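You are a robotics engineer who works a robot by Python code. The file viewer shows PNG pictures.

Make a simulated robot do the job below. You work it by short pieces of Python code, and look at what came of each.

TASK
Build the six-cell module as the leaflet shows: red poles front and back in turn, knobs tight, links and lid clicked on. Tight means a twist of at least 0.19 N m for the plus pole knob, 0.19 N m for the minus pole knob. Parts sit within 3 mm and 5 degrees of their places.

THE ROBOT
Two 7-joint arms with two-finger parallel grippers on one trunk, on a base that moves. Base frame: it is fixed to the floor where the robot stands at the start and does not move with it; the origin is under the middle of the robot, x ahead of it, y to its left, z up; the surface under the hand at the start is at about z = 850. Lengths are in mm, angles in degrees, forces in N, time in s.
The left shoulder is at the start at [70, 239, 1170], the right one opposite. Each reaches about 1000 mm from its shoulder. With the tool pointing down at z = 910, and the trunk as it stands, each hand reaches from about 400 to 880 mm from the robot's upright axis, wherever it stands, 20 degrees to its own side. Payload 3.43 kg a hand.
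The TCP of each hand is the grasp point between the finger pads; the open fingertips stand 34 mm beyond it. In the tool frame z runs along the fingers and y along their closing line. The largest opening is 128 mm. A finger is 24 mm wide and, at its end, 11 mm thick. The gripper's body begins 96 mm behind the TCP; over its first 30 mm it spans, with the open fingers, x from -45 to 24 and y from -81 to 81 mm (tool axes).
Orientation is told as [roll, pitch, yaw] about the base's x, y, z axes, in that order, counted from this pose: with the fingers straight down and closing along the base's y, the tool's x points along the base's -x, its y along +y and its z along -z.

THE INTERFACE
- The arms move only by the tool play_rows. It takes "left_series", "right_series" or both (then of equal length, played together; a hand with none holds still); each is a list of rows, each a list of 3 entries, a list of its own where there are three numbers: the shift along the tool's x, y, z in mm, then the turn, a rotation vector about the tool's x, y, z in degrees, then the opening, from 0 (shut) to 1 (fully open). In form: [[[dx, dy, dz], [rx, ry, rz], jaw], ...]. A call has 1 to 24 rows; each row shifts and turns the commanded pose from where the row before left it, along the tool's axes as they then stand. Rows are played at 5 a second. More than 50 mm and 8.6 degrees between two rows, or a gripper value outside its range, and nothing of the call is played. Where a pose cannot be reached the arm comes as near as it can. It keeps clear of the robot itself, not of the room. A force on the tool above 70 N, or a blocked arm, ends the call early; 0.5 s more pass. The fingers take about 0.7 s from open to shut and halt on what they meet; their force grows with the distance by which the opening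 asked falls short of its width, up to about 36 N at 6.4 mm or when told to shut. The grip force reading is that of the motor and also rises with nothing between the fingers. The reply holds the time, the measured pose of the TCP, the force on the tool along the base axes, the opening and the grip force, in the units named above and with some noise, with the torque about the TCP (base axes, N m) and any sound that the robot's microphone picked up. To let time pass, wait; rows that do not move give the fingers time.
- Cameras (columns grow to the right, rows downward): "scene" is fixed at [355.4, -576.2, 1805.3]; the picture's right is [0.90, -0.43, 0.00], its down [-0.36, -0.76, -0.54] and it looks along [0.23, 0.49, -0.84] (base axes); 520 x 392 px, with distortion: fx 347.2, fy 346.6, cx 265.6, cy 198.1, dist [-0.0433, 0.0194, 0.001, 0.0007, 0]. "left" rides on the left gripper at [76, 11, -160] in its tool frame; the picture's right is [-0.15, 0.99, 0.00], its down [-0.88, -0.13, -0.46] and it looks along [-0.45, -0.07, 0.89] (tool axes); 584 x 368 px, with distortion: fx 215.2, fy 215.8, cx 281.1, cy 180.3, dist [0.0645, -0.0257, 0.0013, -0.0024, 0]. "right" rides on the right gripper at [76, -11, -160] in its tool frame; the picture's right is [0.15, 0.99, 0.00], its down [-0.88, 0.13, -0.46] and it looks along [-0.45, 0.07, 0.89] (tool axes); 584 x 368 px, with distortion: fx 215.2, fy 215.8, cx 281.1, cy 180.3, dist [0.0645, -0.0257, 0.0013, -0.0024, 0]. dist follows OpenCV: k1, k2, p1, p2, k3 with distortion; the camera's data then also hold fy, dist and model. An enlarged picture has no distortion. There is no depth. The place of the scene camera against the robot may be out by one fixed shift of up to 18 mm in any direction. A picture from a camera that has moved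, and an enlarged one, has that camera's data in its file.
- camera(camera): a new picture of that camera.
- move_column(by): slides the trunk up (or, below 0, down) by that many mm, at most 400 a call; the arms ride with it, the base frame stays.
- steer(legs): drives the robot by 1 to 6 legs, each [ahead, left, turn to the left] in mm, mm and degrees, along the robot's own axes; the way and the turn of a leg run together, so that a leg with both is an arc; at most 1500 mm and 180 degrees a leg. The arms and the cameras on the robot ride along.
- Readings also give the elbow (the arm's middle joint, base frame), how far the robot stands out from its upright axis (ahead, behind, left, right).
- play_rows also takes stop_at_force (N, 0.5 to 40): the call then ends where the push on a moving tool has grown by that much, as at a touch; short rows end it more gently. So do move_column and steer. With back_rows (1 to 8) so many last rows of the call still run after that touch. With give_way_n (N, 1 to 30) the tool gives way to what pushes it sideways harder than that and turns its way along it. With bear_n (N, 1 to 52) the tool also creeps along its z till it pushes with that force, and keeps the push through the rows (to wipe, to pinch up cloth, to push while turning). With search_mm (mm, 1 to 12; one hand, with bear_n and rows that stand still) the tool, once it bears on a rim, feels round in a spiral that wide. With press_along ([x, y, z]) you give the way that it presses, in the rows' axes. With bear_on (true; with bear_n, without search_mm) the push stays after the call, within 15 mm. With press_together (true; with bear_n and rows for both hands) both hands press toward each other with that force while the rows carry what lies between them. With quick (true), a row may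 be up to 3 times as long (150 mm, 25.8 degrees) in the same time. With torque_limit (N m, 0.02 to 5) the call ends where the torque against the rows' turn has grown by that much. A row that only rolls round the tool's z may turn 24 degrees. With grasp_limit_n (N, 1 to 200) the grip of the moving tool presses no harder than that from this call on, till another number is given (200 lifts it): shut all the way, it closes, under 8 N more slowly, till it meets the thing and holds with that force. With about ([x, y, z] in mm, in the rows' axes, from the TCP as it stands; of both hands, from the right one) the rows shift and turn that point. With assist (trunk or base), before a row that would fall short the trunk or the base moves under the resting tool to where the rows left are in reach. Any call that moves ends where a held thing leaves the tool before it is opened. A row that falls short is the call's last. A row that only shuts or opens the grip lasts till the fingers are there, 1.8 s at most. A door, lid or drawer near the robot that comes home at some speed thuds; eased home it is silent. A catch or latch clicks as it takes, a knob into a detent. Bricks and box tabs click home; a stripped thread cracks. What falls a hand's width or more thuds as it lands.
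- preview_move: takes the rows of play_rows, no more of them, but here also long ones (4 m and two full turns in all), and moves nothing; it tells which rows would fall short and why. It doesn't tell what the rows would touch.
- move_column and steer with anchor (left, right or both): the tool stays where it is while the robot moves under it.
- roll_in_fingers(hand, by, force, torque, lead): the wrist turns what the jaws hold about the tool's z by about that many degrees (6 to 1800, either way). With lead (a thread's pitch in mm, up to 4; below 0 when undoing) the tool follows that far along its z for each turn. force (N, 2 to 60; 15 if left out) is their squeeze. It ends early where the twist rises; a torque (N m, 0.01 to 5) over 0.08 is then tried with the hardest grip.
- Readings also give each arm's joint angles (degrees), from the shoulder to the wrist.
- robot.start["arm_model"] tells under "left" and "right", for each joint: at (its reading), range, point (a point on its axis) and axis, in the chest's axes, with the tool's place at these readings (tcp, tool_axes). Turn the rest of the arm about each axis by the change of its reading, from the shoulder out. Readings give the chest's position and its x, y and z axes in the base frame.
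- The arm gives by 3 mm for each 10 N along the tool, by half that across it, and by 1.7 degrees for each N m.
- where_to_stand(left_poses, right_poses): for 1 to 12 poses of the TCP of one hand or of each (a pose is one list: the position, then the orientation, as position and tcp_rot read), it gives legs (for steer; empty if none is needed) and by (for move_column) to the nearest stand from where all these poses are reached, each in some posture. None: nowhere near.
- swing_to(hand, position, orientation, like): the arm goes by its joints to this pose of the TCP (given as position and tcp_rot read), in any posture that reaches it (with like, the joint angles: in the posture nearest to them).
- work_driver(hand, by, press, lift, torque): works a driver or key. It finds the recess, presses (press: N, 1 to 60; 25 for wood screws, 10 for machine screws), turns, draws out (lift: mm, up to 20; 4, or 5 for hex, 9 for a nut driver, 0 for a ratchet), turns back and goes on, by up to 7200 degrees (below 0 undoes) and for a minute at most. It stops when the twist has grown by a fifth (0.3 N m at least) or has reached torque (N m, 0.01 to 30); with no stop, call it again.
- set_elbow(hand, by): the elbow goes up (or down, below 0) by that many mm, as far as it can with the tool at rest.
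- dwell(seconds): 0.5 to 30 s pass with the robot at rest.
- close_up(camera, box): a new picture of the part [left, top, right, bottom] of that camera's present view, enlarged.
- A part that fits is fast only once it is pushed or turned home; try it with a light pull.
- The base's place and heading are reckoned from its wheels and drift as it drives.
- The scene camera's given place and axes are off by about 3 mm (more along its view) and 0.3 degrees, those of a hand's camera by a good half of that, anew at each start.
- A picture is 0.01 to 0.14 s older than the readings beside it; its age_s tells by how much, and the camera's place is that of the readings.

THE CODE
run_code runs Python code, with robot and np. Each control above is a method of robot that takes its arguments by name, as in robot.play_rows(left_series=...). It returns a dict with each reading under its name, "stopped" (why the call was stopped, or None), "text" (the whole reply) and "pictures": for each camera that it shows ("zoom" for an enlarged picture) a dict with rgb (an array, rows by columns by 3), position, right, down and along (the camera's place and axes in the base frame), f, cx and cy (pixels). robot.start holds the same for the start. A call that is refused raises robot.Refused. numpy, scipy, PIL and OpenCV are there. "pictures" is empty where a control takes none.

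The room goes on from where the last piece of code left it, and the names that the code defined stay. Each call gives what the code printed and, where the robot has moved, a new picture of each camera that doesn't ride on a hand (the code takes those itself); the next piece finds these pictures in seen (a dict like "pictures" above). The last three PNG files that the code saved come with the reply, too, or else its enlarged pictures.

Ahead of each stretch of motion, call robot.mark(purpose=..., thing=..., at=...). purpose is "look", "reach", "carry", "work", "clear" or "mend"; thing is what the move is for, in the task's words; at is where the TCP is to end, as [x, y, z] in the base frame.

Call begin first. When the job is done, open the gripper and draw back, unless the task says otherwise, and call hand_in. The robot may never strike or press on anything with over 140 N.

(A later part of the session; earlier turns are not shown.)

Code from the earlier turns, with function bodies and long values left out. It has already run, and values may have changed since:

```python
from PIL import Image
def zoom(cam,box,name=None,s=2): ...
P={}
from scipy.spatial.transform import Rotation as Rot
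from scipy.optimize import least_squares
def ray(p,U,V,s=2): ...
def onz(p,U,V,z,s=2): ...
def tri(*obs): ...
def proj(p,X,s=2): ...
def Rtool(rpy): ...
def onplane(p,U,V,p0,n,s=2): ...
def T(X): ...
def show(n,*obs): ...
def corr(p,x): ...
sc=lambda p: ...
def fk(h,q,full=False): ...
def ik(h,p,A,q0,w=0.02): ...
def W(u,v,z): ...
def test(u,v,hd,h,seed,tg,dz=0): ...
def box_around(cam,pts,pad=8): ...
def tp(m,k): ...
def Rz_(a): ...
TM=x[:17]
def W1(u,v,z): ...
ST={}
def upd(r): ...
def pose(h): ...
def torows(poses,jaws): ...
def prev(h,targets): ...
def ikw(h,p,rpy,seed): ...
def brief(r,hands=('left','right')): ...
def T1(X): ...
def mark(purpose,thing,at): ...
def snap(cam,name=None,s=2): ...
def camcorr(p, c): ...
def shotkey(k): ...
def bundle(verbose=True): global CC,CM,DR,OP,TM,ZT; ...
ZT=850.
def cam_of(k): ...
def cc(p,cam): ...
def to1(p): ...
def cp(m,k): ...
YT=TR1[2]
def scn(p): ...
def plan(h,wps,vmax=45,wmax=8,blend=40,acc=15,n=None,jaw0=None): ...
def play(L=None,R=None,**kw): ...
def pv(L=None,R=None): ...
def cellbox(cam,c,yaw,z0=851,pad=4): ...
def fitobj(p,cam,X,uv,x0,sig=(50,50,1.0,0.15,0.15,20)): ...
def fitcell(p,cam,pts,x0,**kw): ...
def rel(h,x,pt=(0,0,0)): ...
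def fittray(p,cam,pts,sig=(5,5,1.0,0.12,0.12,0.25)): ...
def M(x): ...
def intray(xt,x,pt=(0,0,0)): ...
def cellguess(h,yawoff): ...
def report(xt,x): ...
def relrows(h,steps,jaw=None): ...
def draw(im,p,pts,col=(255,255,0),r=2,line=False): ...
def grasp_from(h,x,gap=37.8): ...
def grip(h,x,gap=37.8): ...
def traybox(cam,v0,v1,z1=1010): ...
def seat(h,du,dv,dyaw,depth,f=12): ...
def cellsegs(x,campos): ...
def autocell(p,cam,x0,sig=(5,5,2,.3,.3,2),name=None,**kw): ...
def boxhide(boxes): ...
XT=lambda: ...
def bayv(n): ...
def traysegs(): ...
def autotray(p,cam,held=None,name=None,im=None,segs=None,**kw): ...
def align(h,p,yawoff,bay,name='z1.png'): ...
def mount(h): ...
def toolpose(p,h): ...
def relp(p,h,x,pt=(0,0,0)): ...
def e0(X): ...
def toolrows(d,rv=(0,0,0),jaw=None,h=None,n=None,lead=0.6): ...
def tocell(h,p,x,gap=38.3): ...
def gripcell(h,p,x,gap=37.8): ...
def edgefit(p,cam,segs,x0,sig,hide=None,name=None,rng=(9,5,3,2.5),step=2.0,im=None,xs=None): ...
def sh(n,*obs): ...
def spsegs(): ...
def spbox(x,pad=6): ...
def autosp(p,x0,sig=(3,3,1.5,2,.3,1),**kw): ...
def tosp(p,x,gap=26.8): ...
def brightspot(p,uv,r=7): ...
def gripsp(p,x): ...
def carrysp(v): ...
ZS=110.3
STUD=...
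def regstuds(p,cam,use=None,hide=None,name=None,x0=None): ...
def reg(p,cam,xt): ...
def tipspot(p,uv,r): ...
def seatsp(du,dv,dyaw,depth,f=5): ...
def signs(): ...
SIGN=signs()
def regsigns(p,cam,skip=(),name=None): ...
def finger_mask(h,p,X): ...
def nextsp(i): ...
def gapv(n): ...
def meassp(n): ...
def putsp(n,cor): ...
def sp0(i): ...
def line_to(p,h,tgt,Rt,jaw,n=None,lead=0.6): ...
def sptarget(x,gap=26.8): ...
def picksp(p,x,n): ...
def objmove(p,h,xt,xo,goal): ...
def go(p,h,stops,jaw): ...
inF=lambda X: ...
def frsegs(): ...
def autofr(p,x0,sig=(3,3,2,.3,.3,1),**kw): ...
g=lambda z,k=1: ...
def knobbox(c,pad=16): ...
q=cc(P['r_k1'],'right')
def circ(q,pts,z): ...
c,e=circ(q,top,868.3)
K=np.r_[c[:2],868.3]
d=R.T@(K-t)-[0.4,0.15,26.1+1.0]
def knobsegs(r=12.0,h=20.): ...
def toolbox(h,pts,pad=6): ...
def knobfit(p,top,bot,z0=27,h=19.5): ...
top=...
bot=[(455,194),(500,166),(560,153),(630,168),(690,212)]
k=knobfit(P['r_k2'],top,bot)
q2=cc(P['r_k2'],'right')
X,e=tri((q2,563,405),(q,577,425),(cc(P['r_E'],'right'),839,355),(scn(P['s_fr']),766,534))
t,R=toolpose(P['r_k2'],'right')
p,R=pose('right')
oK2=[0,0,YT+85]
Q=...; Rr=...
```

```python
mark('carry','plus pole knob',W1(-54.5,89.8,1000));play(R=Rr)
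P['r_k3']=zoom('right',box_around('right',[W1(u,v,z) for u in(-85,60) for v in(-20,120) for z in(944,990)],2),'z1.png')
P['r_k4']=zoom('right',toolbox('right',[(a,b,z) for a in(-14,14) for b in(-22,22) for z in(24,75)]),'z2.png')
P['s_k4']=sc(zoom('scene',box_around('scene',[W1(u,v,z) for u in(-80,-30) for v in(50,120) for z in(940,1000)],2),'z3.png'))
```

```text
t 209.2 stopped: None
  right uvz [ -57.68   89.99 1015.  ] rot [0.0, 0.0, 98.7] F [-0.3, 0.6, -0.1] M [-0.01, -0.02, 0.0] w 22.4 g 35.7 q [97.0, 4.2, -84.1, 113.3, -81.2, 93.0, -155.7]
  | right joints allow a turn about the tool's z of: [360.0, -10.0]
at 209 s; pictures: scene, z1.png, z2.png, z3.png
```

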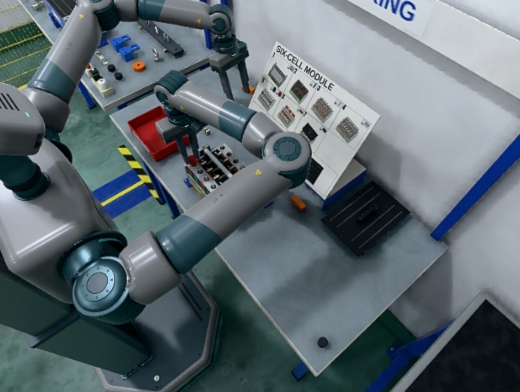

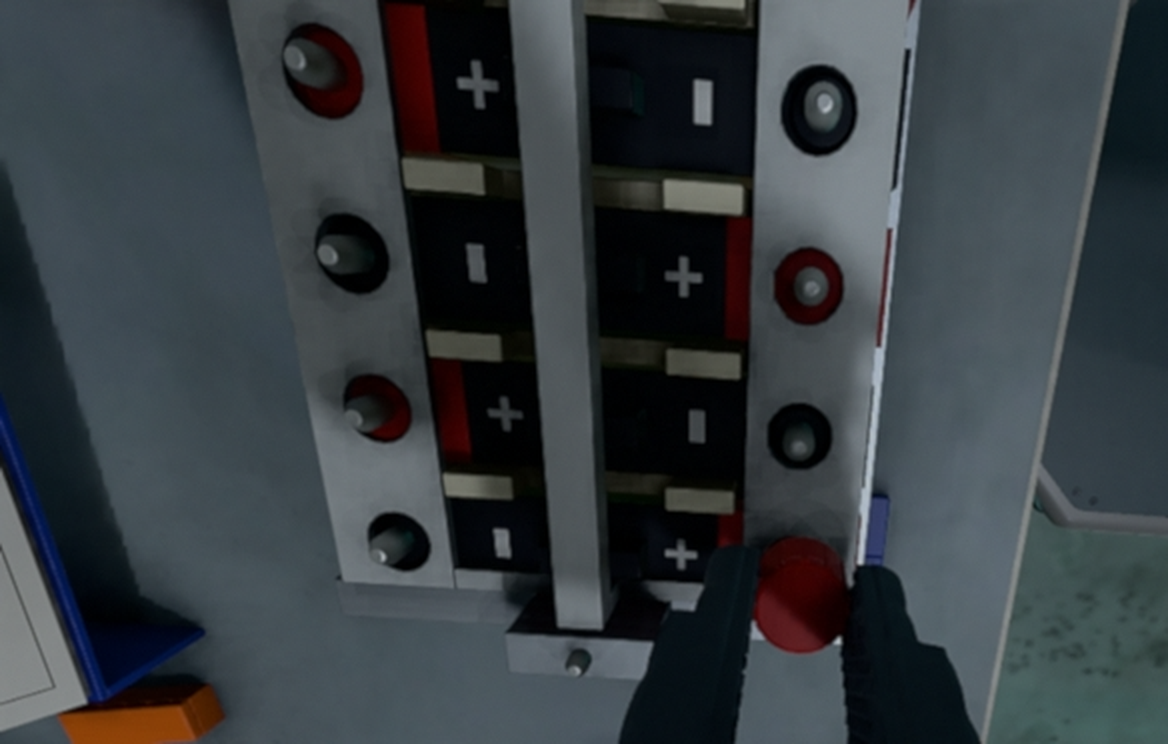

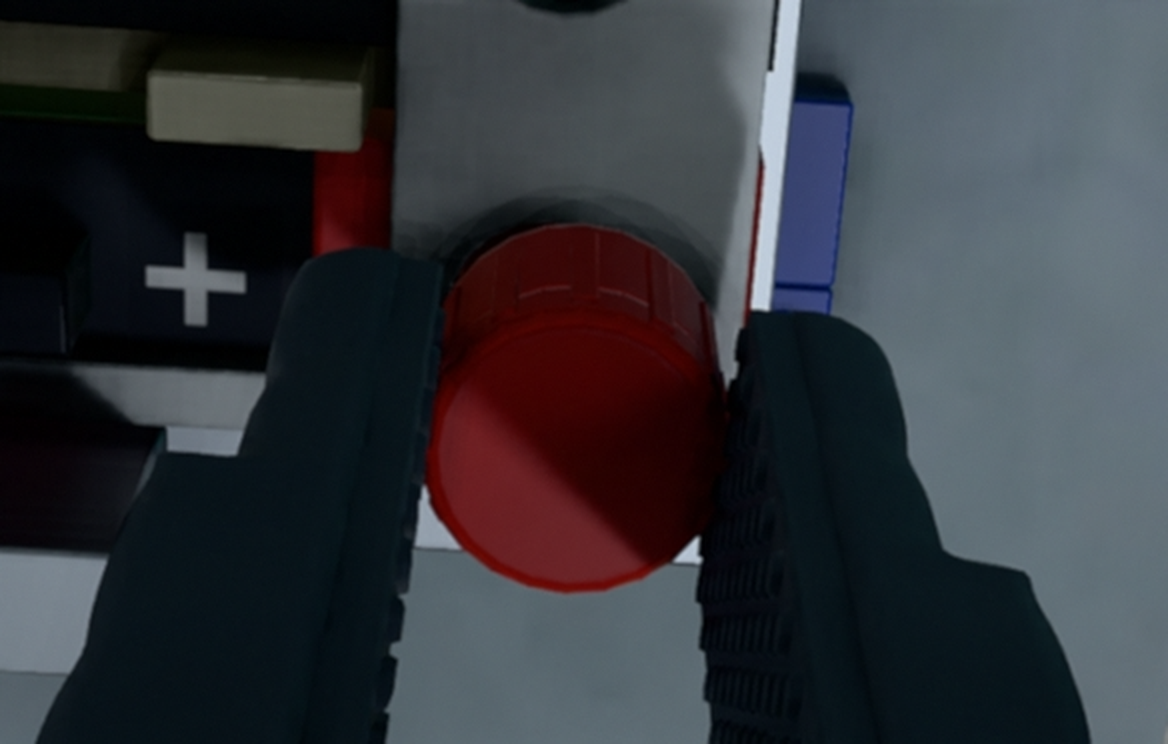

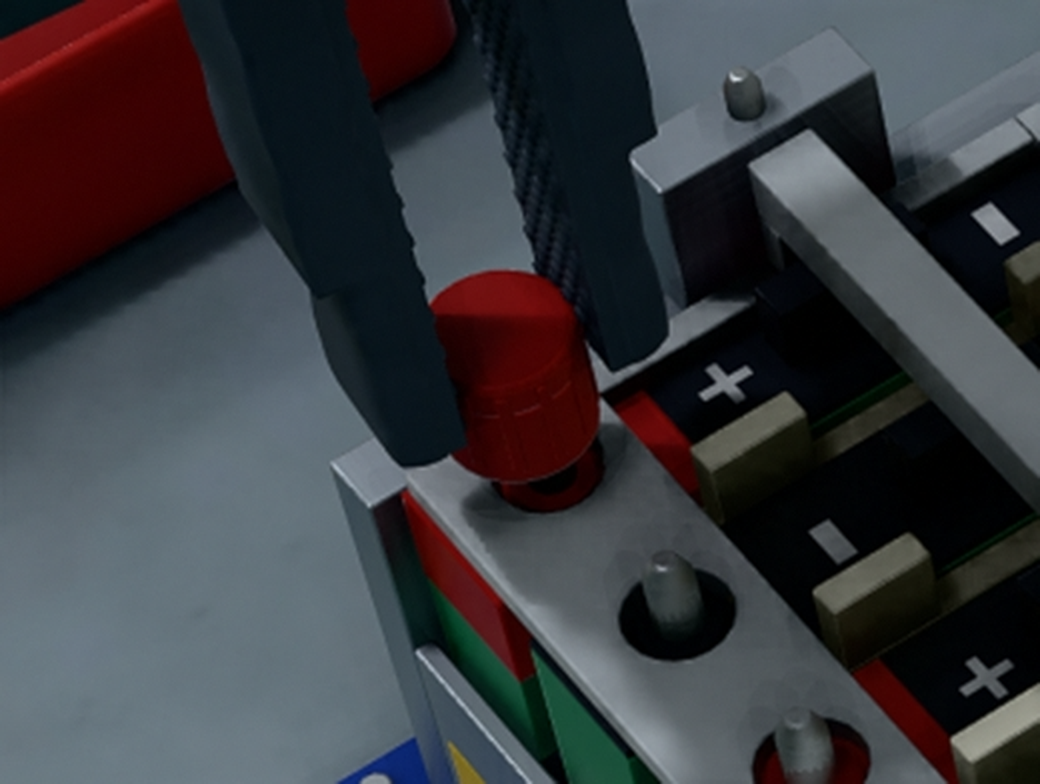

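```python
p=P['r_k3']
Xs=[SIGN[n] for n in['4+','4-','3-','3+','2+','2-','1-','1+']]+[(*STUD[n],ZS) for n in['4b','3b','2b','1b','4f','3f','2f']]+[tp(TM,'p L')]
uv=[(477,85),(703,102),(476,262),(683,276),(505,413),(697,426),(502,542),(681,553),(294,59),(327,255),(354,416),(378,553),(824,102),(812,287),(800,445),(576,669)]
xt=fitobj(p,'right',Xs,uv,XT(),(5,5,2,.2,.2,.5));print(T1(xt[:3]),xt[3:])
top=[(427,450),(440,385),(490,330),(570,311),(650,330),(705,380),(724,440),(712,510),(660,565),(570,592),(490,567),(442,515)];bot=[(470,258),(520,234),(585,224),(640,240),(685,275)]
k=knobfit(P['r_k4'],top,bot,z0=26);print(k)
t,R=toolpose(p,'right');xk=np.r_[t+R@k,0,0,0];print('top',intray(xt,xk)+[0,0,ZT],'bottom',intray(xt,np.r_[t+R@(k+[0,0,19.5]),0,0,0])+[0,0,ZT])
qr=reg(P['r_k4'],'right',xt)
xs=fitobj(P['s_k4'],'scene',[SIGN[n] for n in['1+','2-','1-','3+']]+[tp(TM,'p L'),(*STUD['2f'],ZS),(*STUD['3f'],ZS),tp(TM,'w L f o')],[(725,383),(833,541),(996,223),(986,677),(739,74),(663,560),(796,716),(331,464)],XT(),(2,2,.7,.05,.05,.1));qs=reg(P['s_k4'],'scene',xs)
X,e=tri((qr,574,452),(qs,506,327));print(T1(X),e)
def circT(q,pts,z):
    c,e=circ(q,pts,z);return T1([c[0],c[1],z]),c[2],e
print(circT(qs,[(456,455),(485,476),(520,481),(560,472),(588,450),(598,420)],X[2]-20))
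```

```text
fit rms 1.0 max 2.9 [  1.23  -0.59 851.26] [-0.21 -0.1  13.52]
res 0.7426079900061602
[-0.3   0.39 30.51]
top [-57.38  89.25 982.75] bottom [-57.4   89.37 963.25]
   fit rms 1.1 max 2.3 [-56.76  87.14 986.67] [0.75 0.75]
(array([-58.03,  85.16, 966.67]), np.float64(11.19991948454905), np.float64(0.16750821549907968))
at 209 s; pictures: none, as the robot has not moved
```

```python
def enh(p,name,box=None,g=0.5,ch=None,s=2):
    a=p['rgb'].astype(float)
    im=np.array(Image.fromarray(p['rgb']).resize((a.shape[1]*s,a.shape[0]*s),Image.LANCZOS)).astype(float)
    if ch is not None:
        im=im[...,ch];lo,hi=(np.percentile(im[box[1]:box[3],box[0]:box[2]],[3,99]) if box else np.percentile(im,[1,99]));im=np.clip((im-lo)/(hi-lo),0,1)
    else: im=im/255
    out=(np.clip(im,0,1)**g*255).astype('uint8');Image.fromarray(out).save(name);return out
enh(P['r_k4'],'z1.png',(430,220,730,600),0.8,0);enh(P['s_k4'],'z2.png',(430,270,600,480),0.9,0);enh(P['r_k2'],'z3.png',(386,150,741,572),0.9,0);
```

```text
at 209 s; pictures: z1.png, z2.png, z3.png
```

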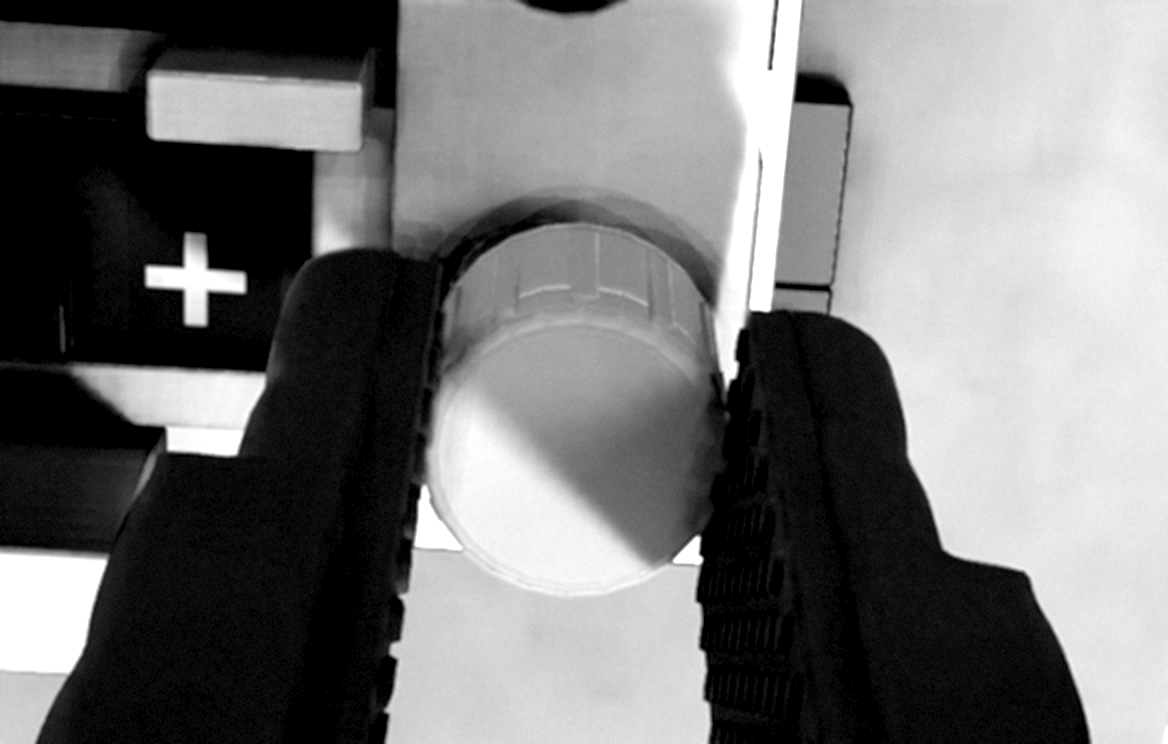

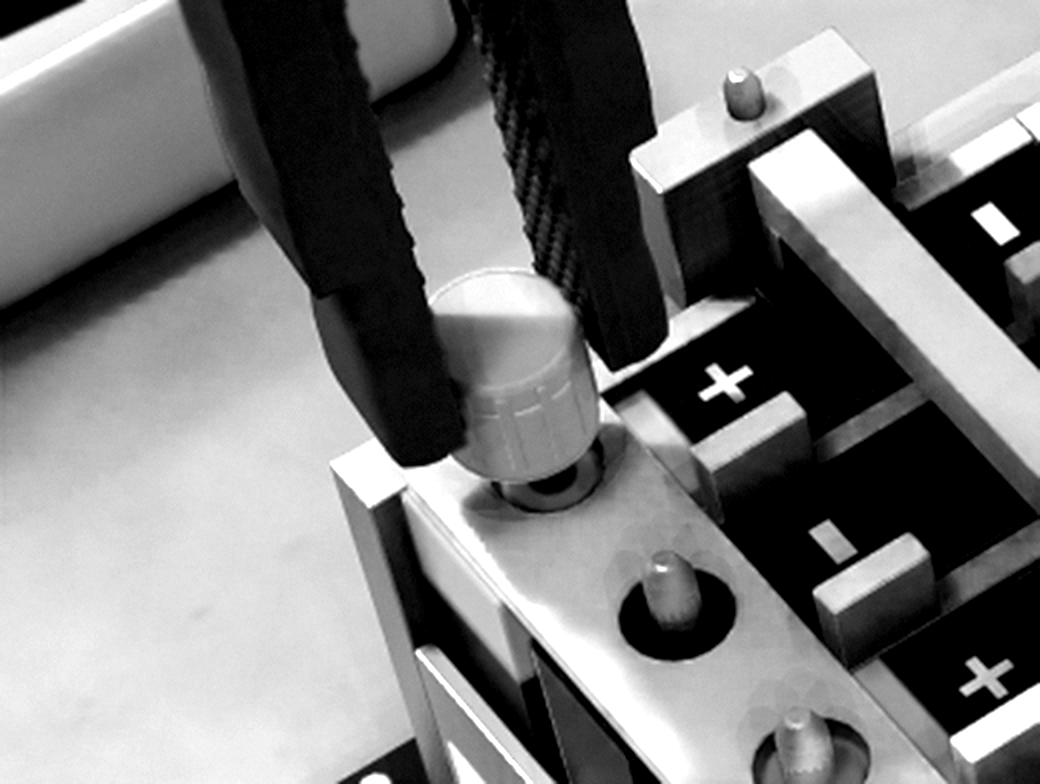

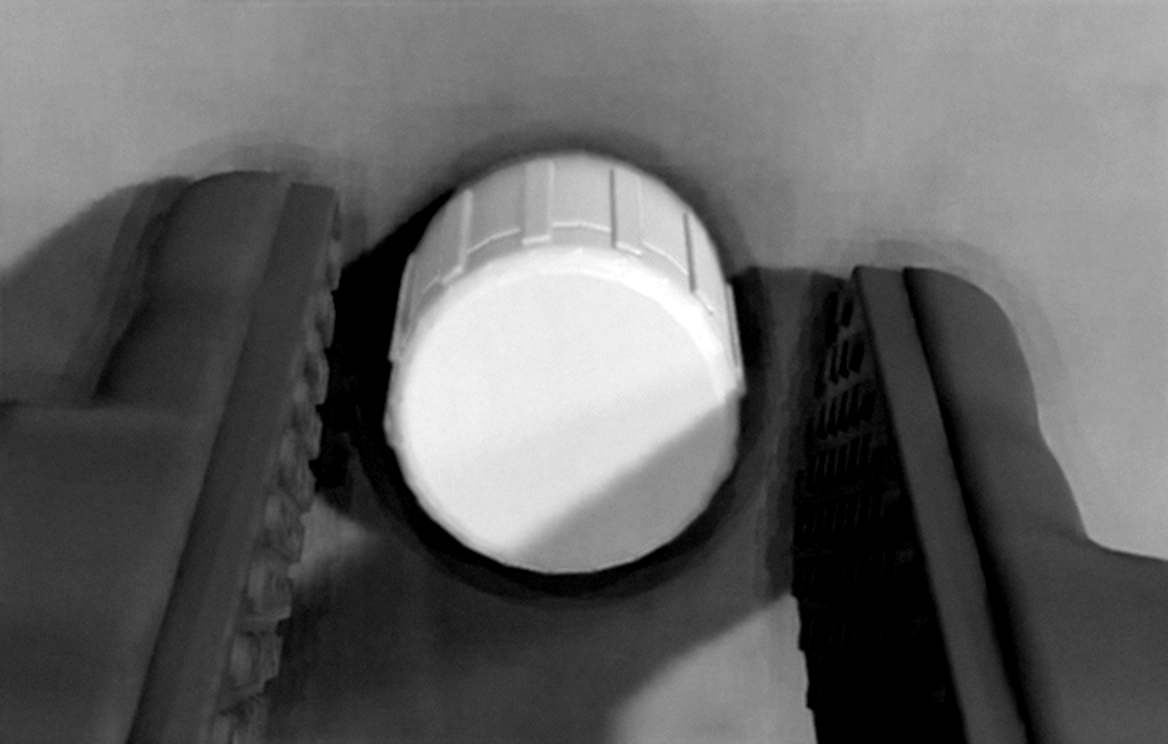

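```python
def ringres(q,uv,c,ax,r):
    o,d=ray(q,*uv);X=o+d*((c-o)@ax)/(d@ax);return np.linalg.norm(X-c)-r
def cylfit(views,c0,r0=12.0,h0=18.5,st=3.,sr=.15,sh=.5):
    def f(x):
        ax=Rot.from_euler('xy',x[3:5],degrees=True).apply([0,0,1.]);r=[]
        for q,A,B in views:
            r+=[ringres(q,uv,x[:3],ax,x[5]) for uv in A]+[ringres(q,uv,x[:3]-ax*x[6],ax,x[5]) for uv in B]
        return np.r_[np.array(r)/0.2,x[3:5]/st,(x[5]-r0)/sr,(x[6]-h0)/sh]
    s_=least_squares(f,np.r_[c0,0,0,r0,h0]);x=s_.x;ax=Rot.from_euler('xy',x[3:5],degrees=True).apply([0,0,1.])
    print('res',(np.abs(f(x)[:-4]).max()*.2).round(2),'ring',T1(x[:3]),'bottom',T1(x[:3]-ax*x[6]),'r,h',x[5:]);return x[:3],ax,x[6]
topA=[(386,420),(400,345),(450,283),(550,246),(630,257),(705,310),(741,395),(730,470),(680,533),(565,572),(470,545),(410,487)];botA=[(455,194),(500,166),(560,153),(630,168),(690,212)]
cylfit([(cc(P['r_k2'],'right'),topA,botA)],W1(62,-446,867),st=.2,sr=.05,sh=5)
vh=(qr,[(490,332),(570,311),(650,330),(442,515),(490,567),(570,593),(660,565),(427,450),(724,440)],bot)
vs=(qs,[(440,292),(470,274),(500,269),(535,274),(565,295),(470,388),(500,392),(540,382),(570,358)],[(456,457),(485,476),(520,481),(560,472),(588,450)])
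c,ax,h_=cylfit([vh,vs],W1(-56,88,986),sr=.5,sh=1.0)
tt,RR=toolpose(qr,'right');print(RR.T@(c-tt),RR.T@ax)
```

```text
res 0.14 ring [  61.12 -447.73  869.69] bottom [  61.11 -447.74  849.79] r,h [12.  19.9]
res 0.81 ring [-57.1   88.47 984.63] bottom [-56.97  88.7  963.12] r,h [11.72 21.51]
[-0.71 -0.67 29.94] [ 0.01  0.01 -1.  ]
at 209 s; pictures: none, as the robot has not moved
```

```python
z0=ST['right_position'][2];mark('carry','plus pole knob',W1(-54.5,89.8,1002))
play(R=relrows('right',[(1.9,1.1,-0.3),(0.9,0.6,-1.2)]+[(0,0,-2)]*3+[(0,0,-1.2)]*13),stop_at_force=4);print(z0-ST['right_position'][2])
P['s_k5']=sc(zoom('scene',box_around('scene',[W1(u,v,z) for u in(-80,-30) for v in(50,120) for z in(940,1000)],2),'z1.png'))
P['r_k5']=zoom('right',box_around('right',[W1(u,v,z) for u in(-85,10) for v in(10,120) for z in(944,970)],2),'z2.png')
```

```text
t 211.9 stopped: stopped in row 11 (right hand): the force on the tool changed by as much as was asked; the commanded pose now lies on the row's line, as far along as the tool got
  right uvz [ -55.11   90.41 1002.1 ] rot [0.1, 0.1, 98.7] F [-2.4, -0.1, 0.7] M [0.0, 0.02, 0.0] w 22.4 g 35.8 q [96.0, 4.0, -85.0, 112.9, -82.4, 92.6, -156.1]
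  | right joints allow a turn about the tool's z of: [360.0, -10.0]
  | stopped in row 11 (right hand): the force on the tool changed by as much as was asked; the commanded pose now lies on the row's line, as far along as the tool got
12.899999999999977
at 212 s; pictures: scene, z1.png, z2.png
```

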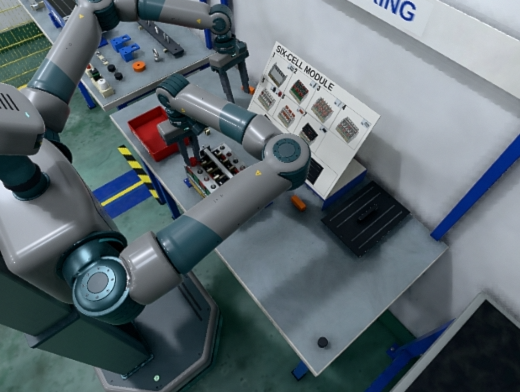

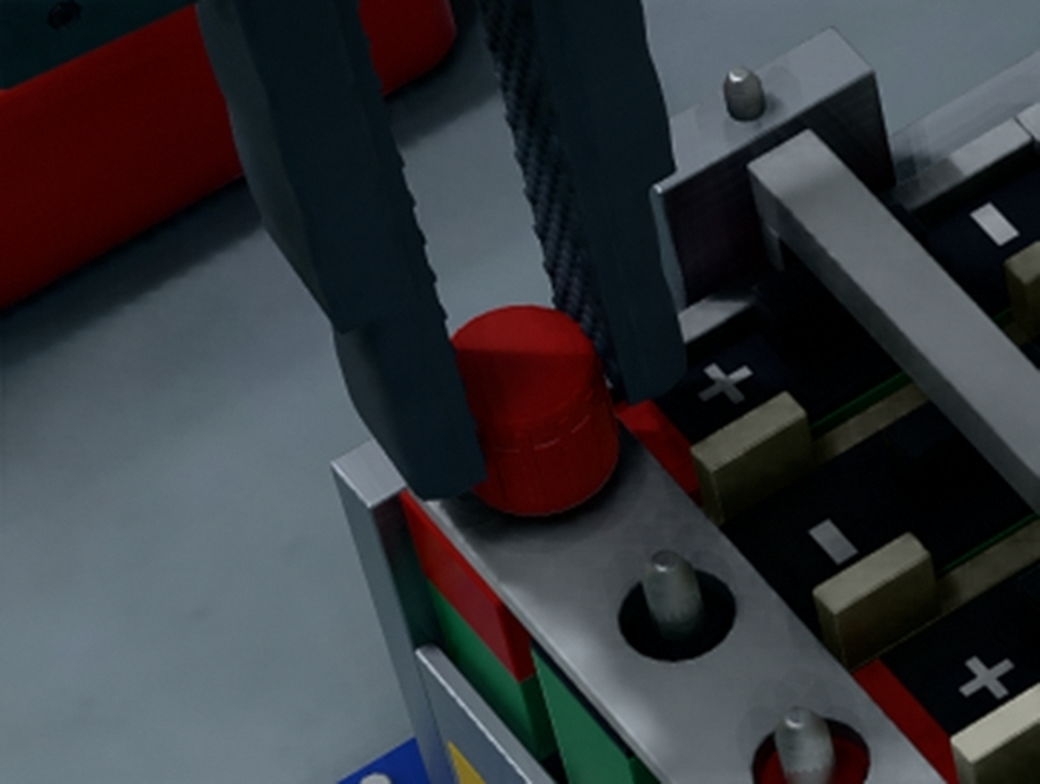

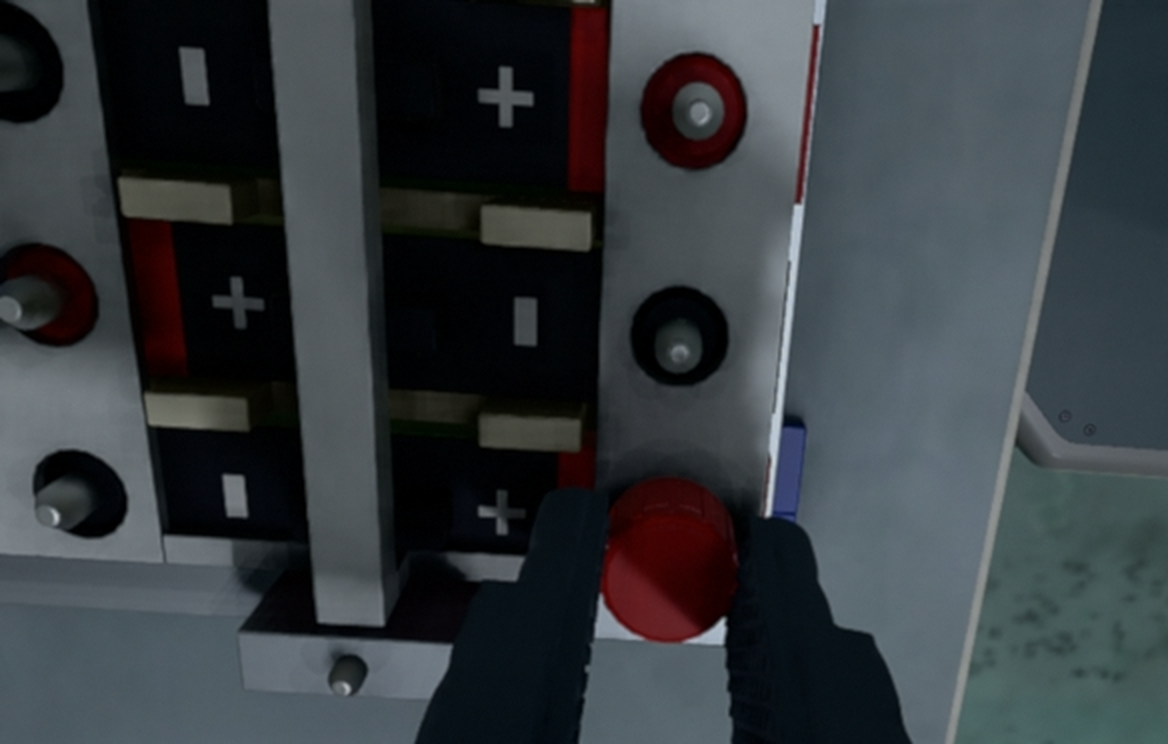

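```python
z0=ST['right_position'][2];mark('work','plus pole knob',W1(-54.5,89.8,997))
rows=[[[0,0,0],[0,0,a],0] for a in [10]+[21]*13+[10]]
r=play(R=rows,bear_n=3,torque_limit=0.12,grasp_limit_n=16);print(z0-ST['right_position'][2])
P['s_k6']=sc(zoom('scene',box_around('scene',[W1(u,v,z) for u in(-80,-30) for v in(50,120) for z in(940,1000)],2),'z1.png'))
P['r_k6']=zoom('right',box_around('right',[W1(u,v,z) for u in(-85,10) for v in(40,120) for z in(944,970)],2),'z2.png')
```

```text
t 216.2 stopped: None
  right uvz [ -54.79   91.77 1001.8 ] rot [0.2, -0.1, 165.8] F [-0.6, -0.1, 3.3] M [0.04, 0.01, 0.04] w 22.7 g 15.5 q [111.1, 3.2, -100.3, 112.8, -73.4, 74.1, 132.9]
  | right joints allow a turn about the tool's z of: [70.0, -310.0]
0.3000000000000682
at 216 s; pictures: scene, z1.png, z2.png
```

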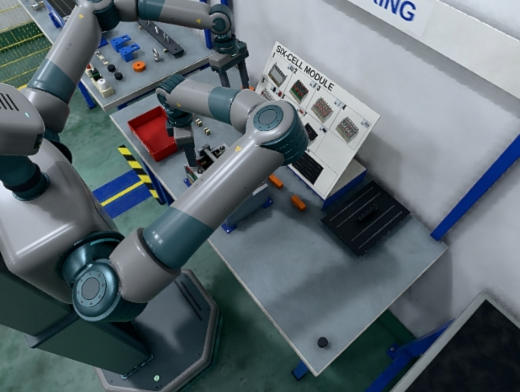

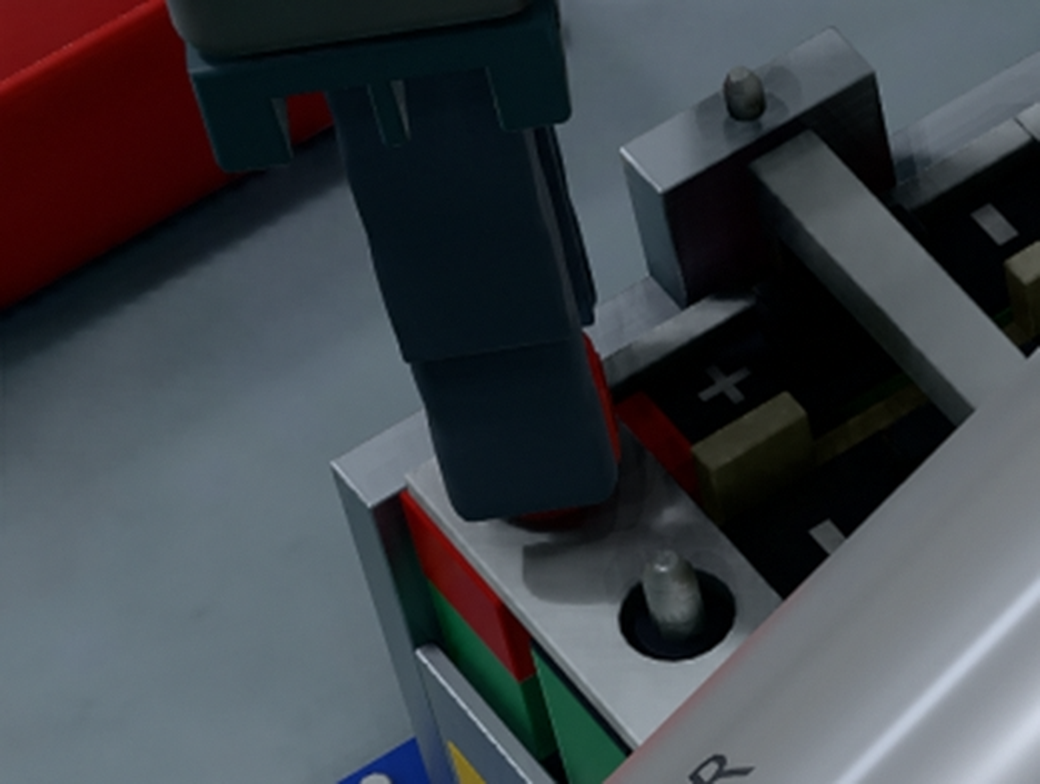

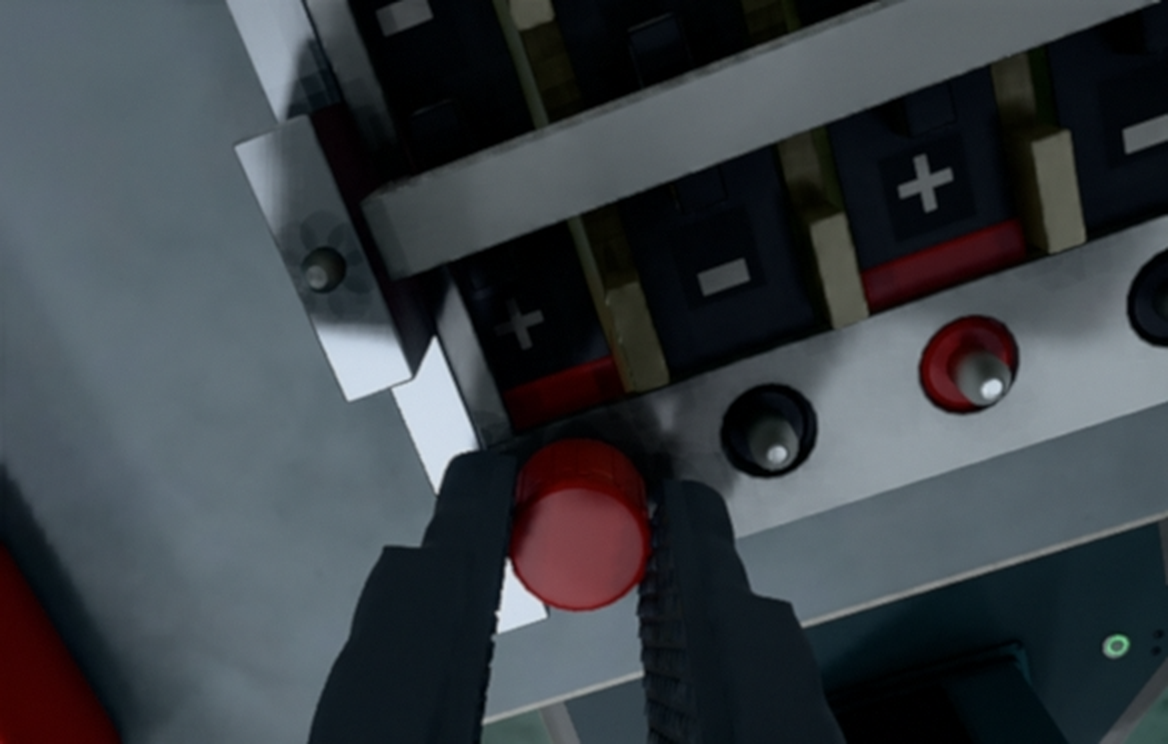

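```python
def heightonaxis(q,pts,c,r=12.0):
    f=lambda z:[np.linalg.norm(onz(q,*uv,z[0])[:2]-c[:2])-r for uv in pts]
    s_=least_squares(f,[960.]);return s_.x[0].round(2),np.abs(s_.fun).max().round(2)
p=P['r_k6']
xt=fitobj(p,'right',[SIGN[n] for n in['1+','2-','3+','1-']]+[(*STUD[n],ZS) for n in['2f','3f']]+[tp(TM,'p L'),tp(TM,'b L f o'),tp(TM,'b L b o'),(-54.36,54.3,97.6),(-54.9+.45,18.3,97.6)],[(520,323),(723,277),(925,183),(404,13),(778,456),(991,389),(315,277),(346,402),(233,148),(769,430),(969,364)],XT(),(5,5,2,.2,.2,.5));print(T1(xt[:3]),xt[3:])
q=reg(p,'right',xt);c=W1(*STUD['1f'],0)
print('hand: ring',heightonaxis(q,[(511,545),(530,590),(578,610),(625,595),(650,548)],c),circT(q,[(511,545),(530,590),(578,610),(625,595),(650,548),(580,478)],972),'bottom',heightonaxis(q,[(535,455),(555,442),(582,438),(610,445),(632,463)],c))
t,R=toolpose(q,'right');print('tool',T1(t))
print('scene before',heightonaxis(qs,[(478,496),(505,510),(540,515),(580,506),(608,482)],c,11.5),'after',heightonaxis(qs,[(512,521),(530,525),(548,526),(570,523),(583,517)],c,11.5))
print('hole 2 rim',heightonaxis(qs,[(622,632),(645,654),(675,660),(710,651),(733,625)],W1(-54.36,54.3,0),8.85))
```

```text
fit rms 1.3 max 2.9 [  1.04   0.06 852.  ] [-0.22 -0.17 13.49]
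hand: ring (np.float64(971.95), np.float64(0.66)) (array([-54.91,  89.76, 972.  ]), np.float64(11.666784254996461), np.float64(0.1628057156974716)) bottom (np.float64(952.87), np.float64(0.15))
tool [ -54.34   89.2  1001.56]
scene before (np.float64(951.29), np.float64(0.52)) after (np.float64(948.65), np.float64(0.26))
hole 2 rim (np.float64(948.09), np.float64(0.2))
at 216 s; pictures: none, as the robot has not moved
```

```python
mark('work','plus pole knob',W1(-54.5,89.8,999))
r=robot.roll_in_fingers(hand='right',by=540,force=15,torque=0.27,lead=3);brief(r,['right'])
P['s_k7']=sc(zoom('scene',box_around('scene',[W1(u,v,z) for u in(-80,-30) for v in(50,120) for z in(940,1000)],2),'z1.png'))
P['r_k7']=zoom('right',box_around('right',[W1(u,v,z) for u in(-85,10) for v in(40,120) for z in(944,970)],2),'z2.png')
```

```text
t 250.6 stopped: None
  right uvz [ -56.46   92.07 1000.9 ] rot [0.6, -0.2, 165.3] F [1.0, -0.4, -0.4] M [-0.03, -0.01, 0.02] w 35.7 g 0.1 q [113.4, 2.4, -102.7, 112.6, -71.5, 71.4, 132.4]
  | fingers rolled: 540.0
  | strokes: 4
at 251 s; pictures: scene, z1.png, z2.png
```

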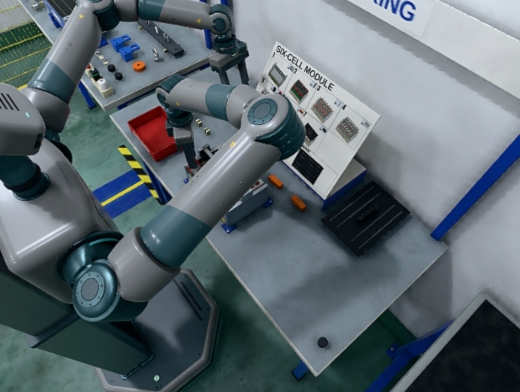

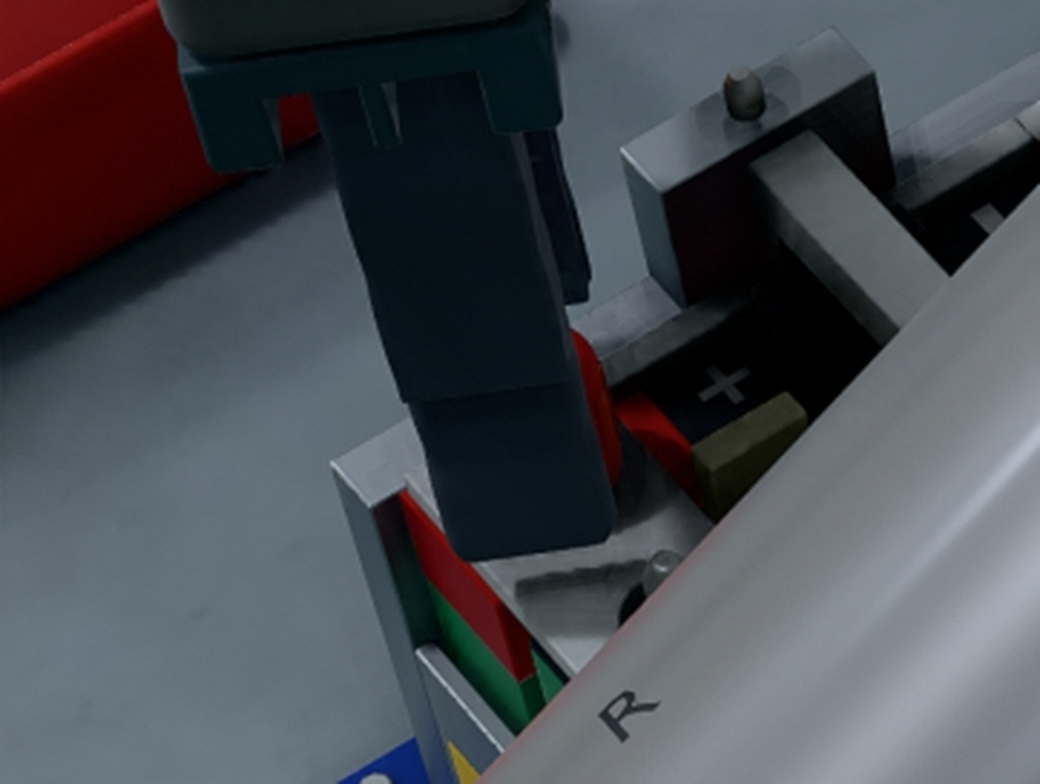

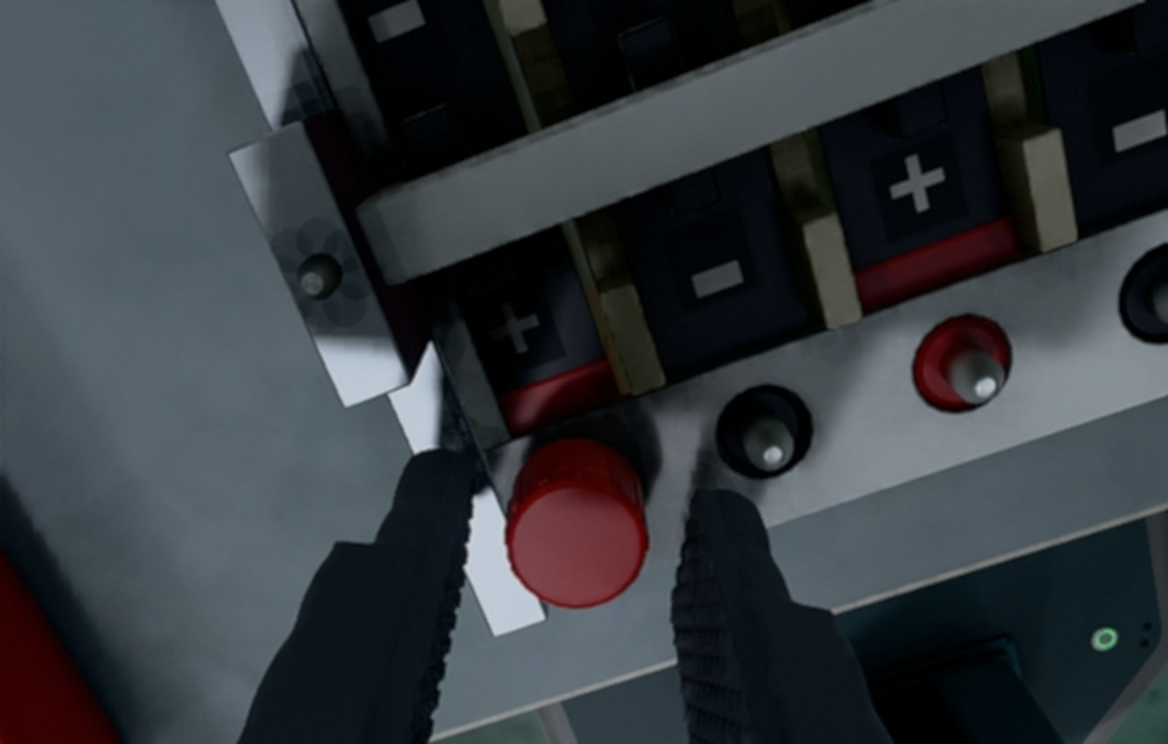

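```python
p=P['r_k7']
xt=fitobj(p,'right',[SIGN[n] for n in['1+','2-','3+','1-','4-']]+[(*STUD[n],ZS) for n in['2f','3f']]+[tp(TM,'p L'),tp(TM,'b L f o'),tp(TM,'b L b o'),(-54.36,54.3,97.6),(-54.9+.45,18.3,97.6)],[(515,327),(717,279),(917,183),(396,21),(1139,130),(773,456),(985,387),(311,283),(345,408),(227,154),(764,432),(962,363)],XT(),(5,5,2,.2,.2,.5));print(T1(xt[:3]),xt[3:])
q=reg(p,'right',xt)
print('hand: ring',heightonaxis(q,[(506,545),(526,587),(575,608),(622,593),(648,545)],c,11.7),circT(q,[(506,545),(526,587),(575,608),(622,593),(648,545),(578,477)],971),'bottom',heightonaxis(q,[(531,457),(552,443),(580,438),(608,445),(630,463)],c))
t,R=toolpose(q,'right');print('tool',T1(t),R[:,2])
print(r['text'])
P['r_k8']=zoom('right',toolbox('right',[(a,b,z) for a in(-14,14) for b in(-22,22) for z in(24,60)]));enh(P['r_k8'],'z1.png',g=0.55)
P['l_k8']=zoom('left',box_around('left',[W1(u,v,z) for u in(-75,-35) for v in(70,110) for z in(944,985)],6));enh(P['l_k8'],'z2.png',g=0.6);
```

```text
fit rms 1.0 max 2.6 [  0.93   1.14 852.13] [-0.28 -0.08 13.68]
hand: ring (np.float64(971.32), np.float64(0.17)) (array([-54.53,  89.82, 971.  ]), np.float64(11.802762334129095), np.float64(0.087207511748284)) bottom (np.float64(951.23), np.float64(0.14))
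tool [-54.94  89.67 999.88] [-0.01 -0.   -1.  ]
time: 250.6
left_position: [688.8, 329.0, 1012.0]
left_tcp_rot: [0.2, 13.2, 112.6]
left_wrist_force: [0.3, 0.0, -0.2]
left_mean force: [-0.02, 0.21, -0.24]
left_moment: [-0.01, -0.01, 0.02]
left_width: 66.5
left_grip_force: 0.0
left_joint angles: [112.4, 36.8, -117.8, 82.8, -61.1, 69.2, -43.6]
left_elbow: [350.3, 496.5, 1297.8]
right_position: [449.4, 130.9, 1000.9]
right_tcp_rot: [0.6, -0.2, 165.3]
right_wrist_force: [1.0, -0.4, -0.4]
right_mean force: [0.62, 0.14, 0.1]
right_moment: [-0.03, -0.01, 0.02]
right_width: 35.7
right_grip_force: 0.1
right_joint angles: [113.4, 2.4, -102.7, 112.6, -71.5, 71.4, 132.4]
right_elbow: [566.3, -170.1, 1339.9]
trunk travel left (down, up): [-654.0, 286.0]
robot x, y, heading: [63.3, -57.5, 13.0]
stands out: [763.0, 299.0, 561.0, 305.0]
chest position: [67.5, -54.4, 1173.5]
chest axes: [[0.9734, 0.2292, -0.0045], [-0.2292, 0.9734, -0.0013], [0.004, 0.0023, 1.0]]
fingers rolled: 540.0
strokes: 4
at 251 s; pictures: z1.png, z2.png
```

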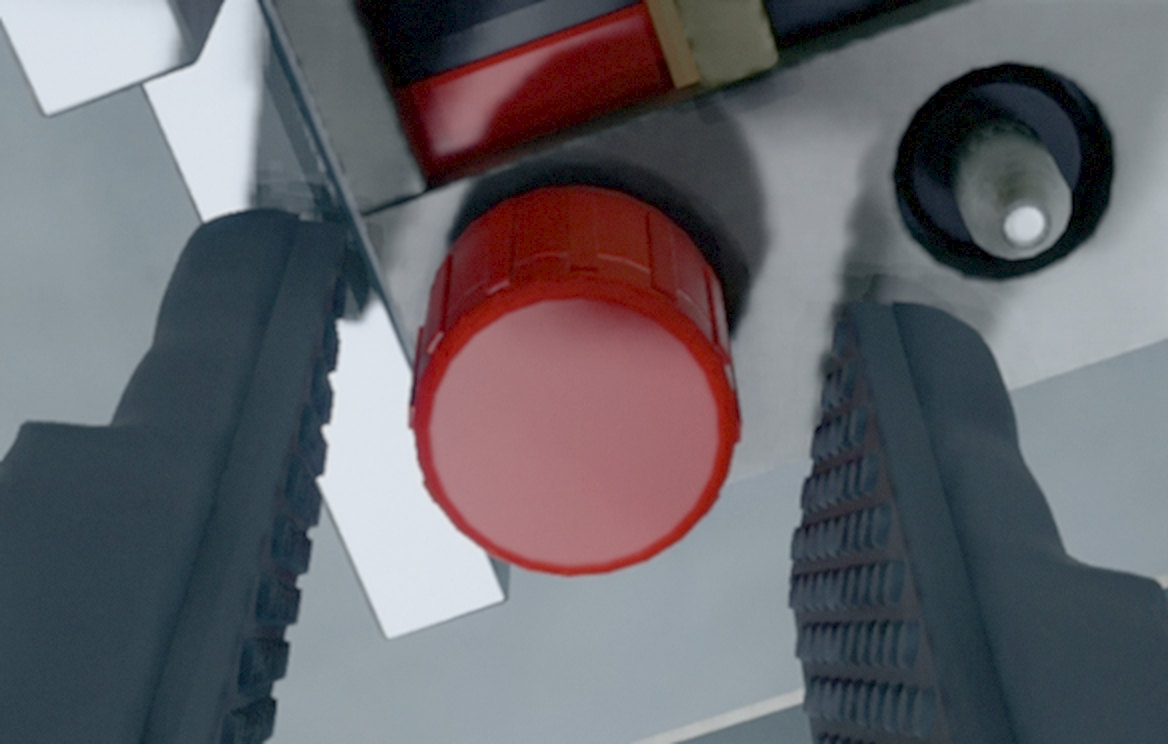

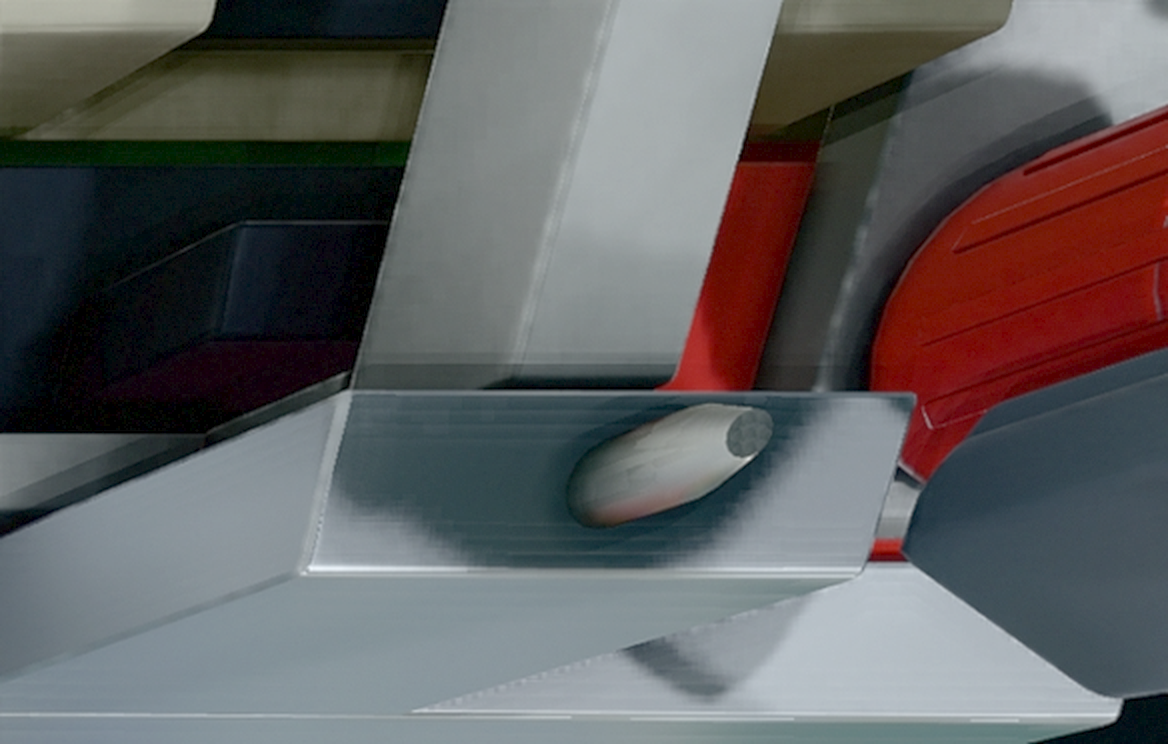

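```python
r=robot.roll_in_fingers(hand='right',by=1080,force=15,torque=0.27,lead=1.25);brief(r,['right'])
P['r_k9']=zoom('right',box_around('right',[W1(u,v,z) for u in(-85,10) for v in(40,120) for z in(944,970)],2),'z2.png')
P['l_k9']=zoom('left',box_around('left',[W1(u,v,z) for u in(-75,-35) for v in(70,110) for z in(944,985)],6));enh(P['l_k9'],'z1.png',g=0.6);
```

```text
t 281.6 stopped: the twist at the wrist rose to the torque asked for
  right uvz [-54.33  91.97 999.2 ] rot [0.2, -1.5, -118.4] F [0.3, -0.3, -0.4] M [-0.01, 0.02, -0.01] w 35.7 g 0.1 q [107.8, 3.1, -97.4, 111.9, -74.6, 78.7, 57.6]
  | fingers rolled: 283.0
  | strokes: 4
  | stopped: the twist at the wrist rose to the torque asked for
at 282 s; pictures: scene, z2.png, z1.png
```

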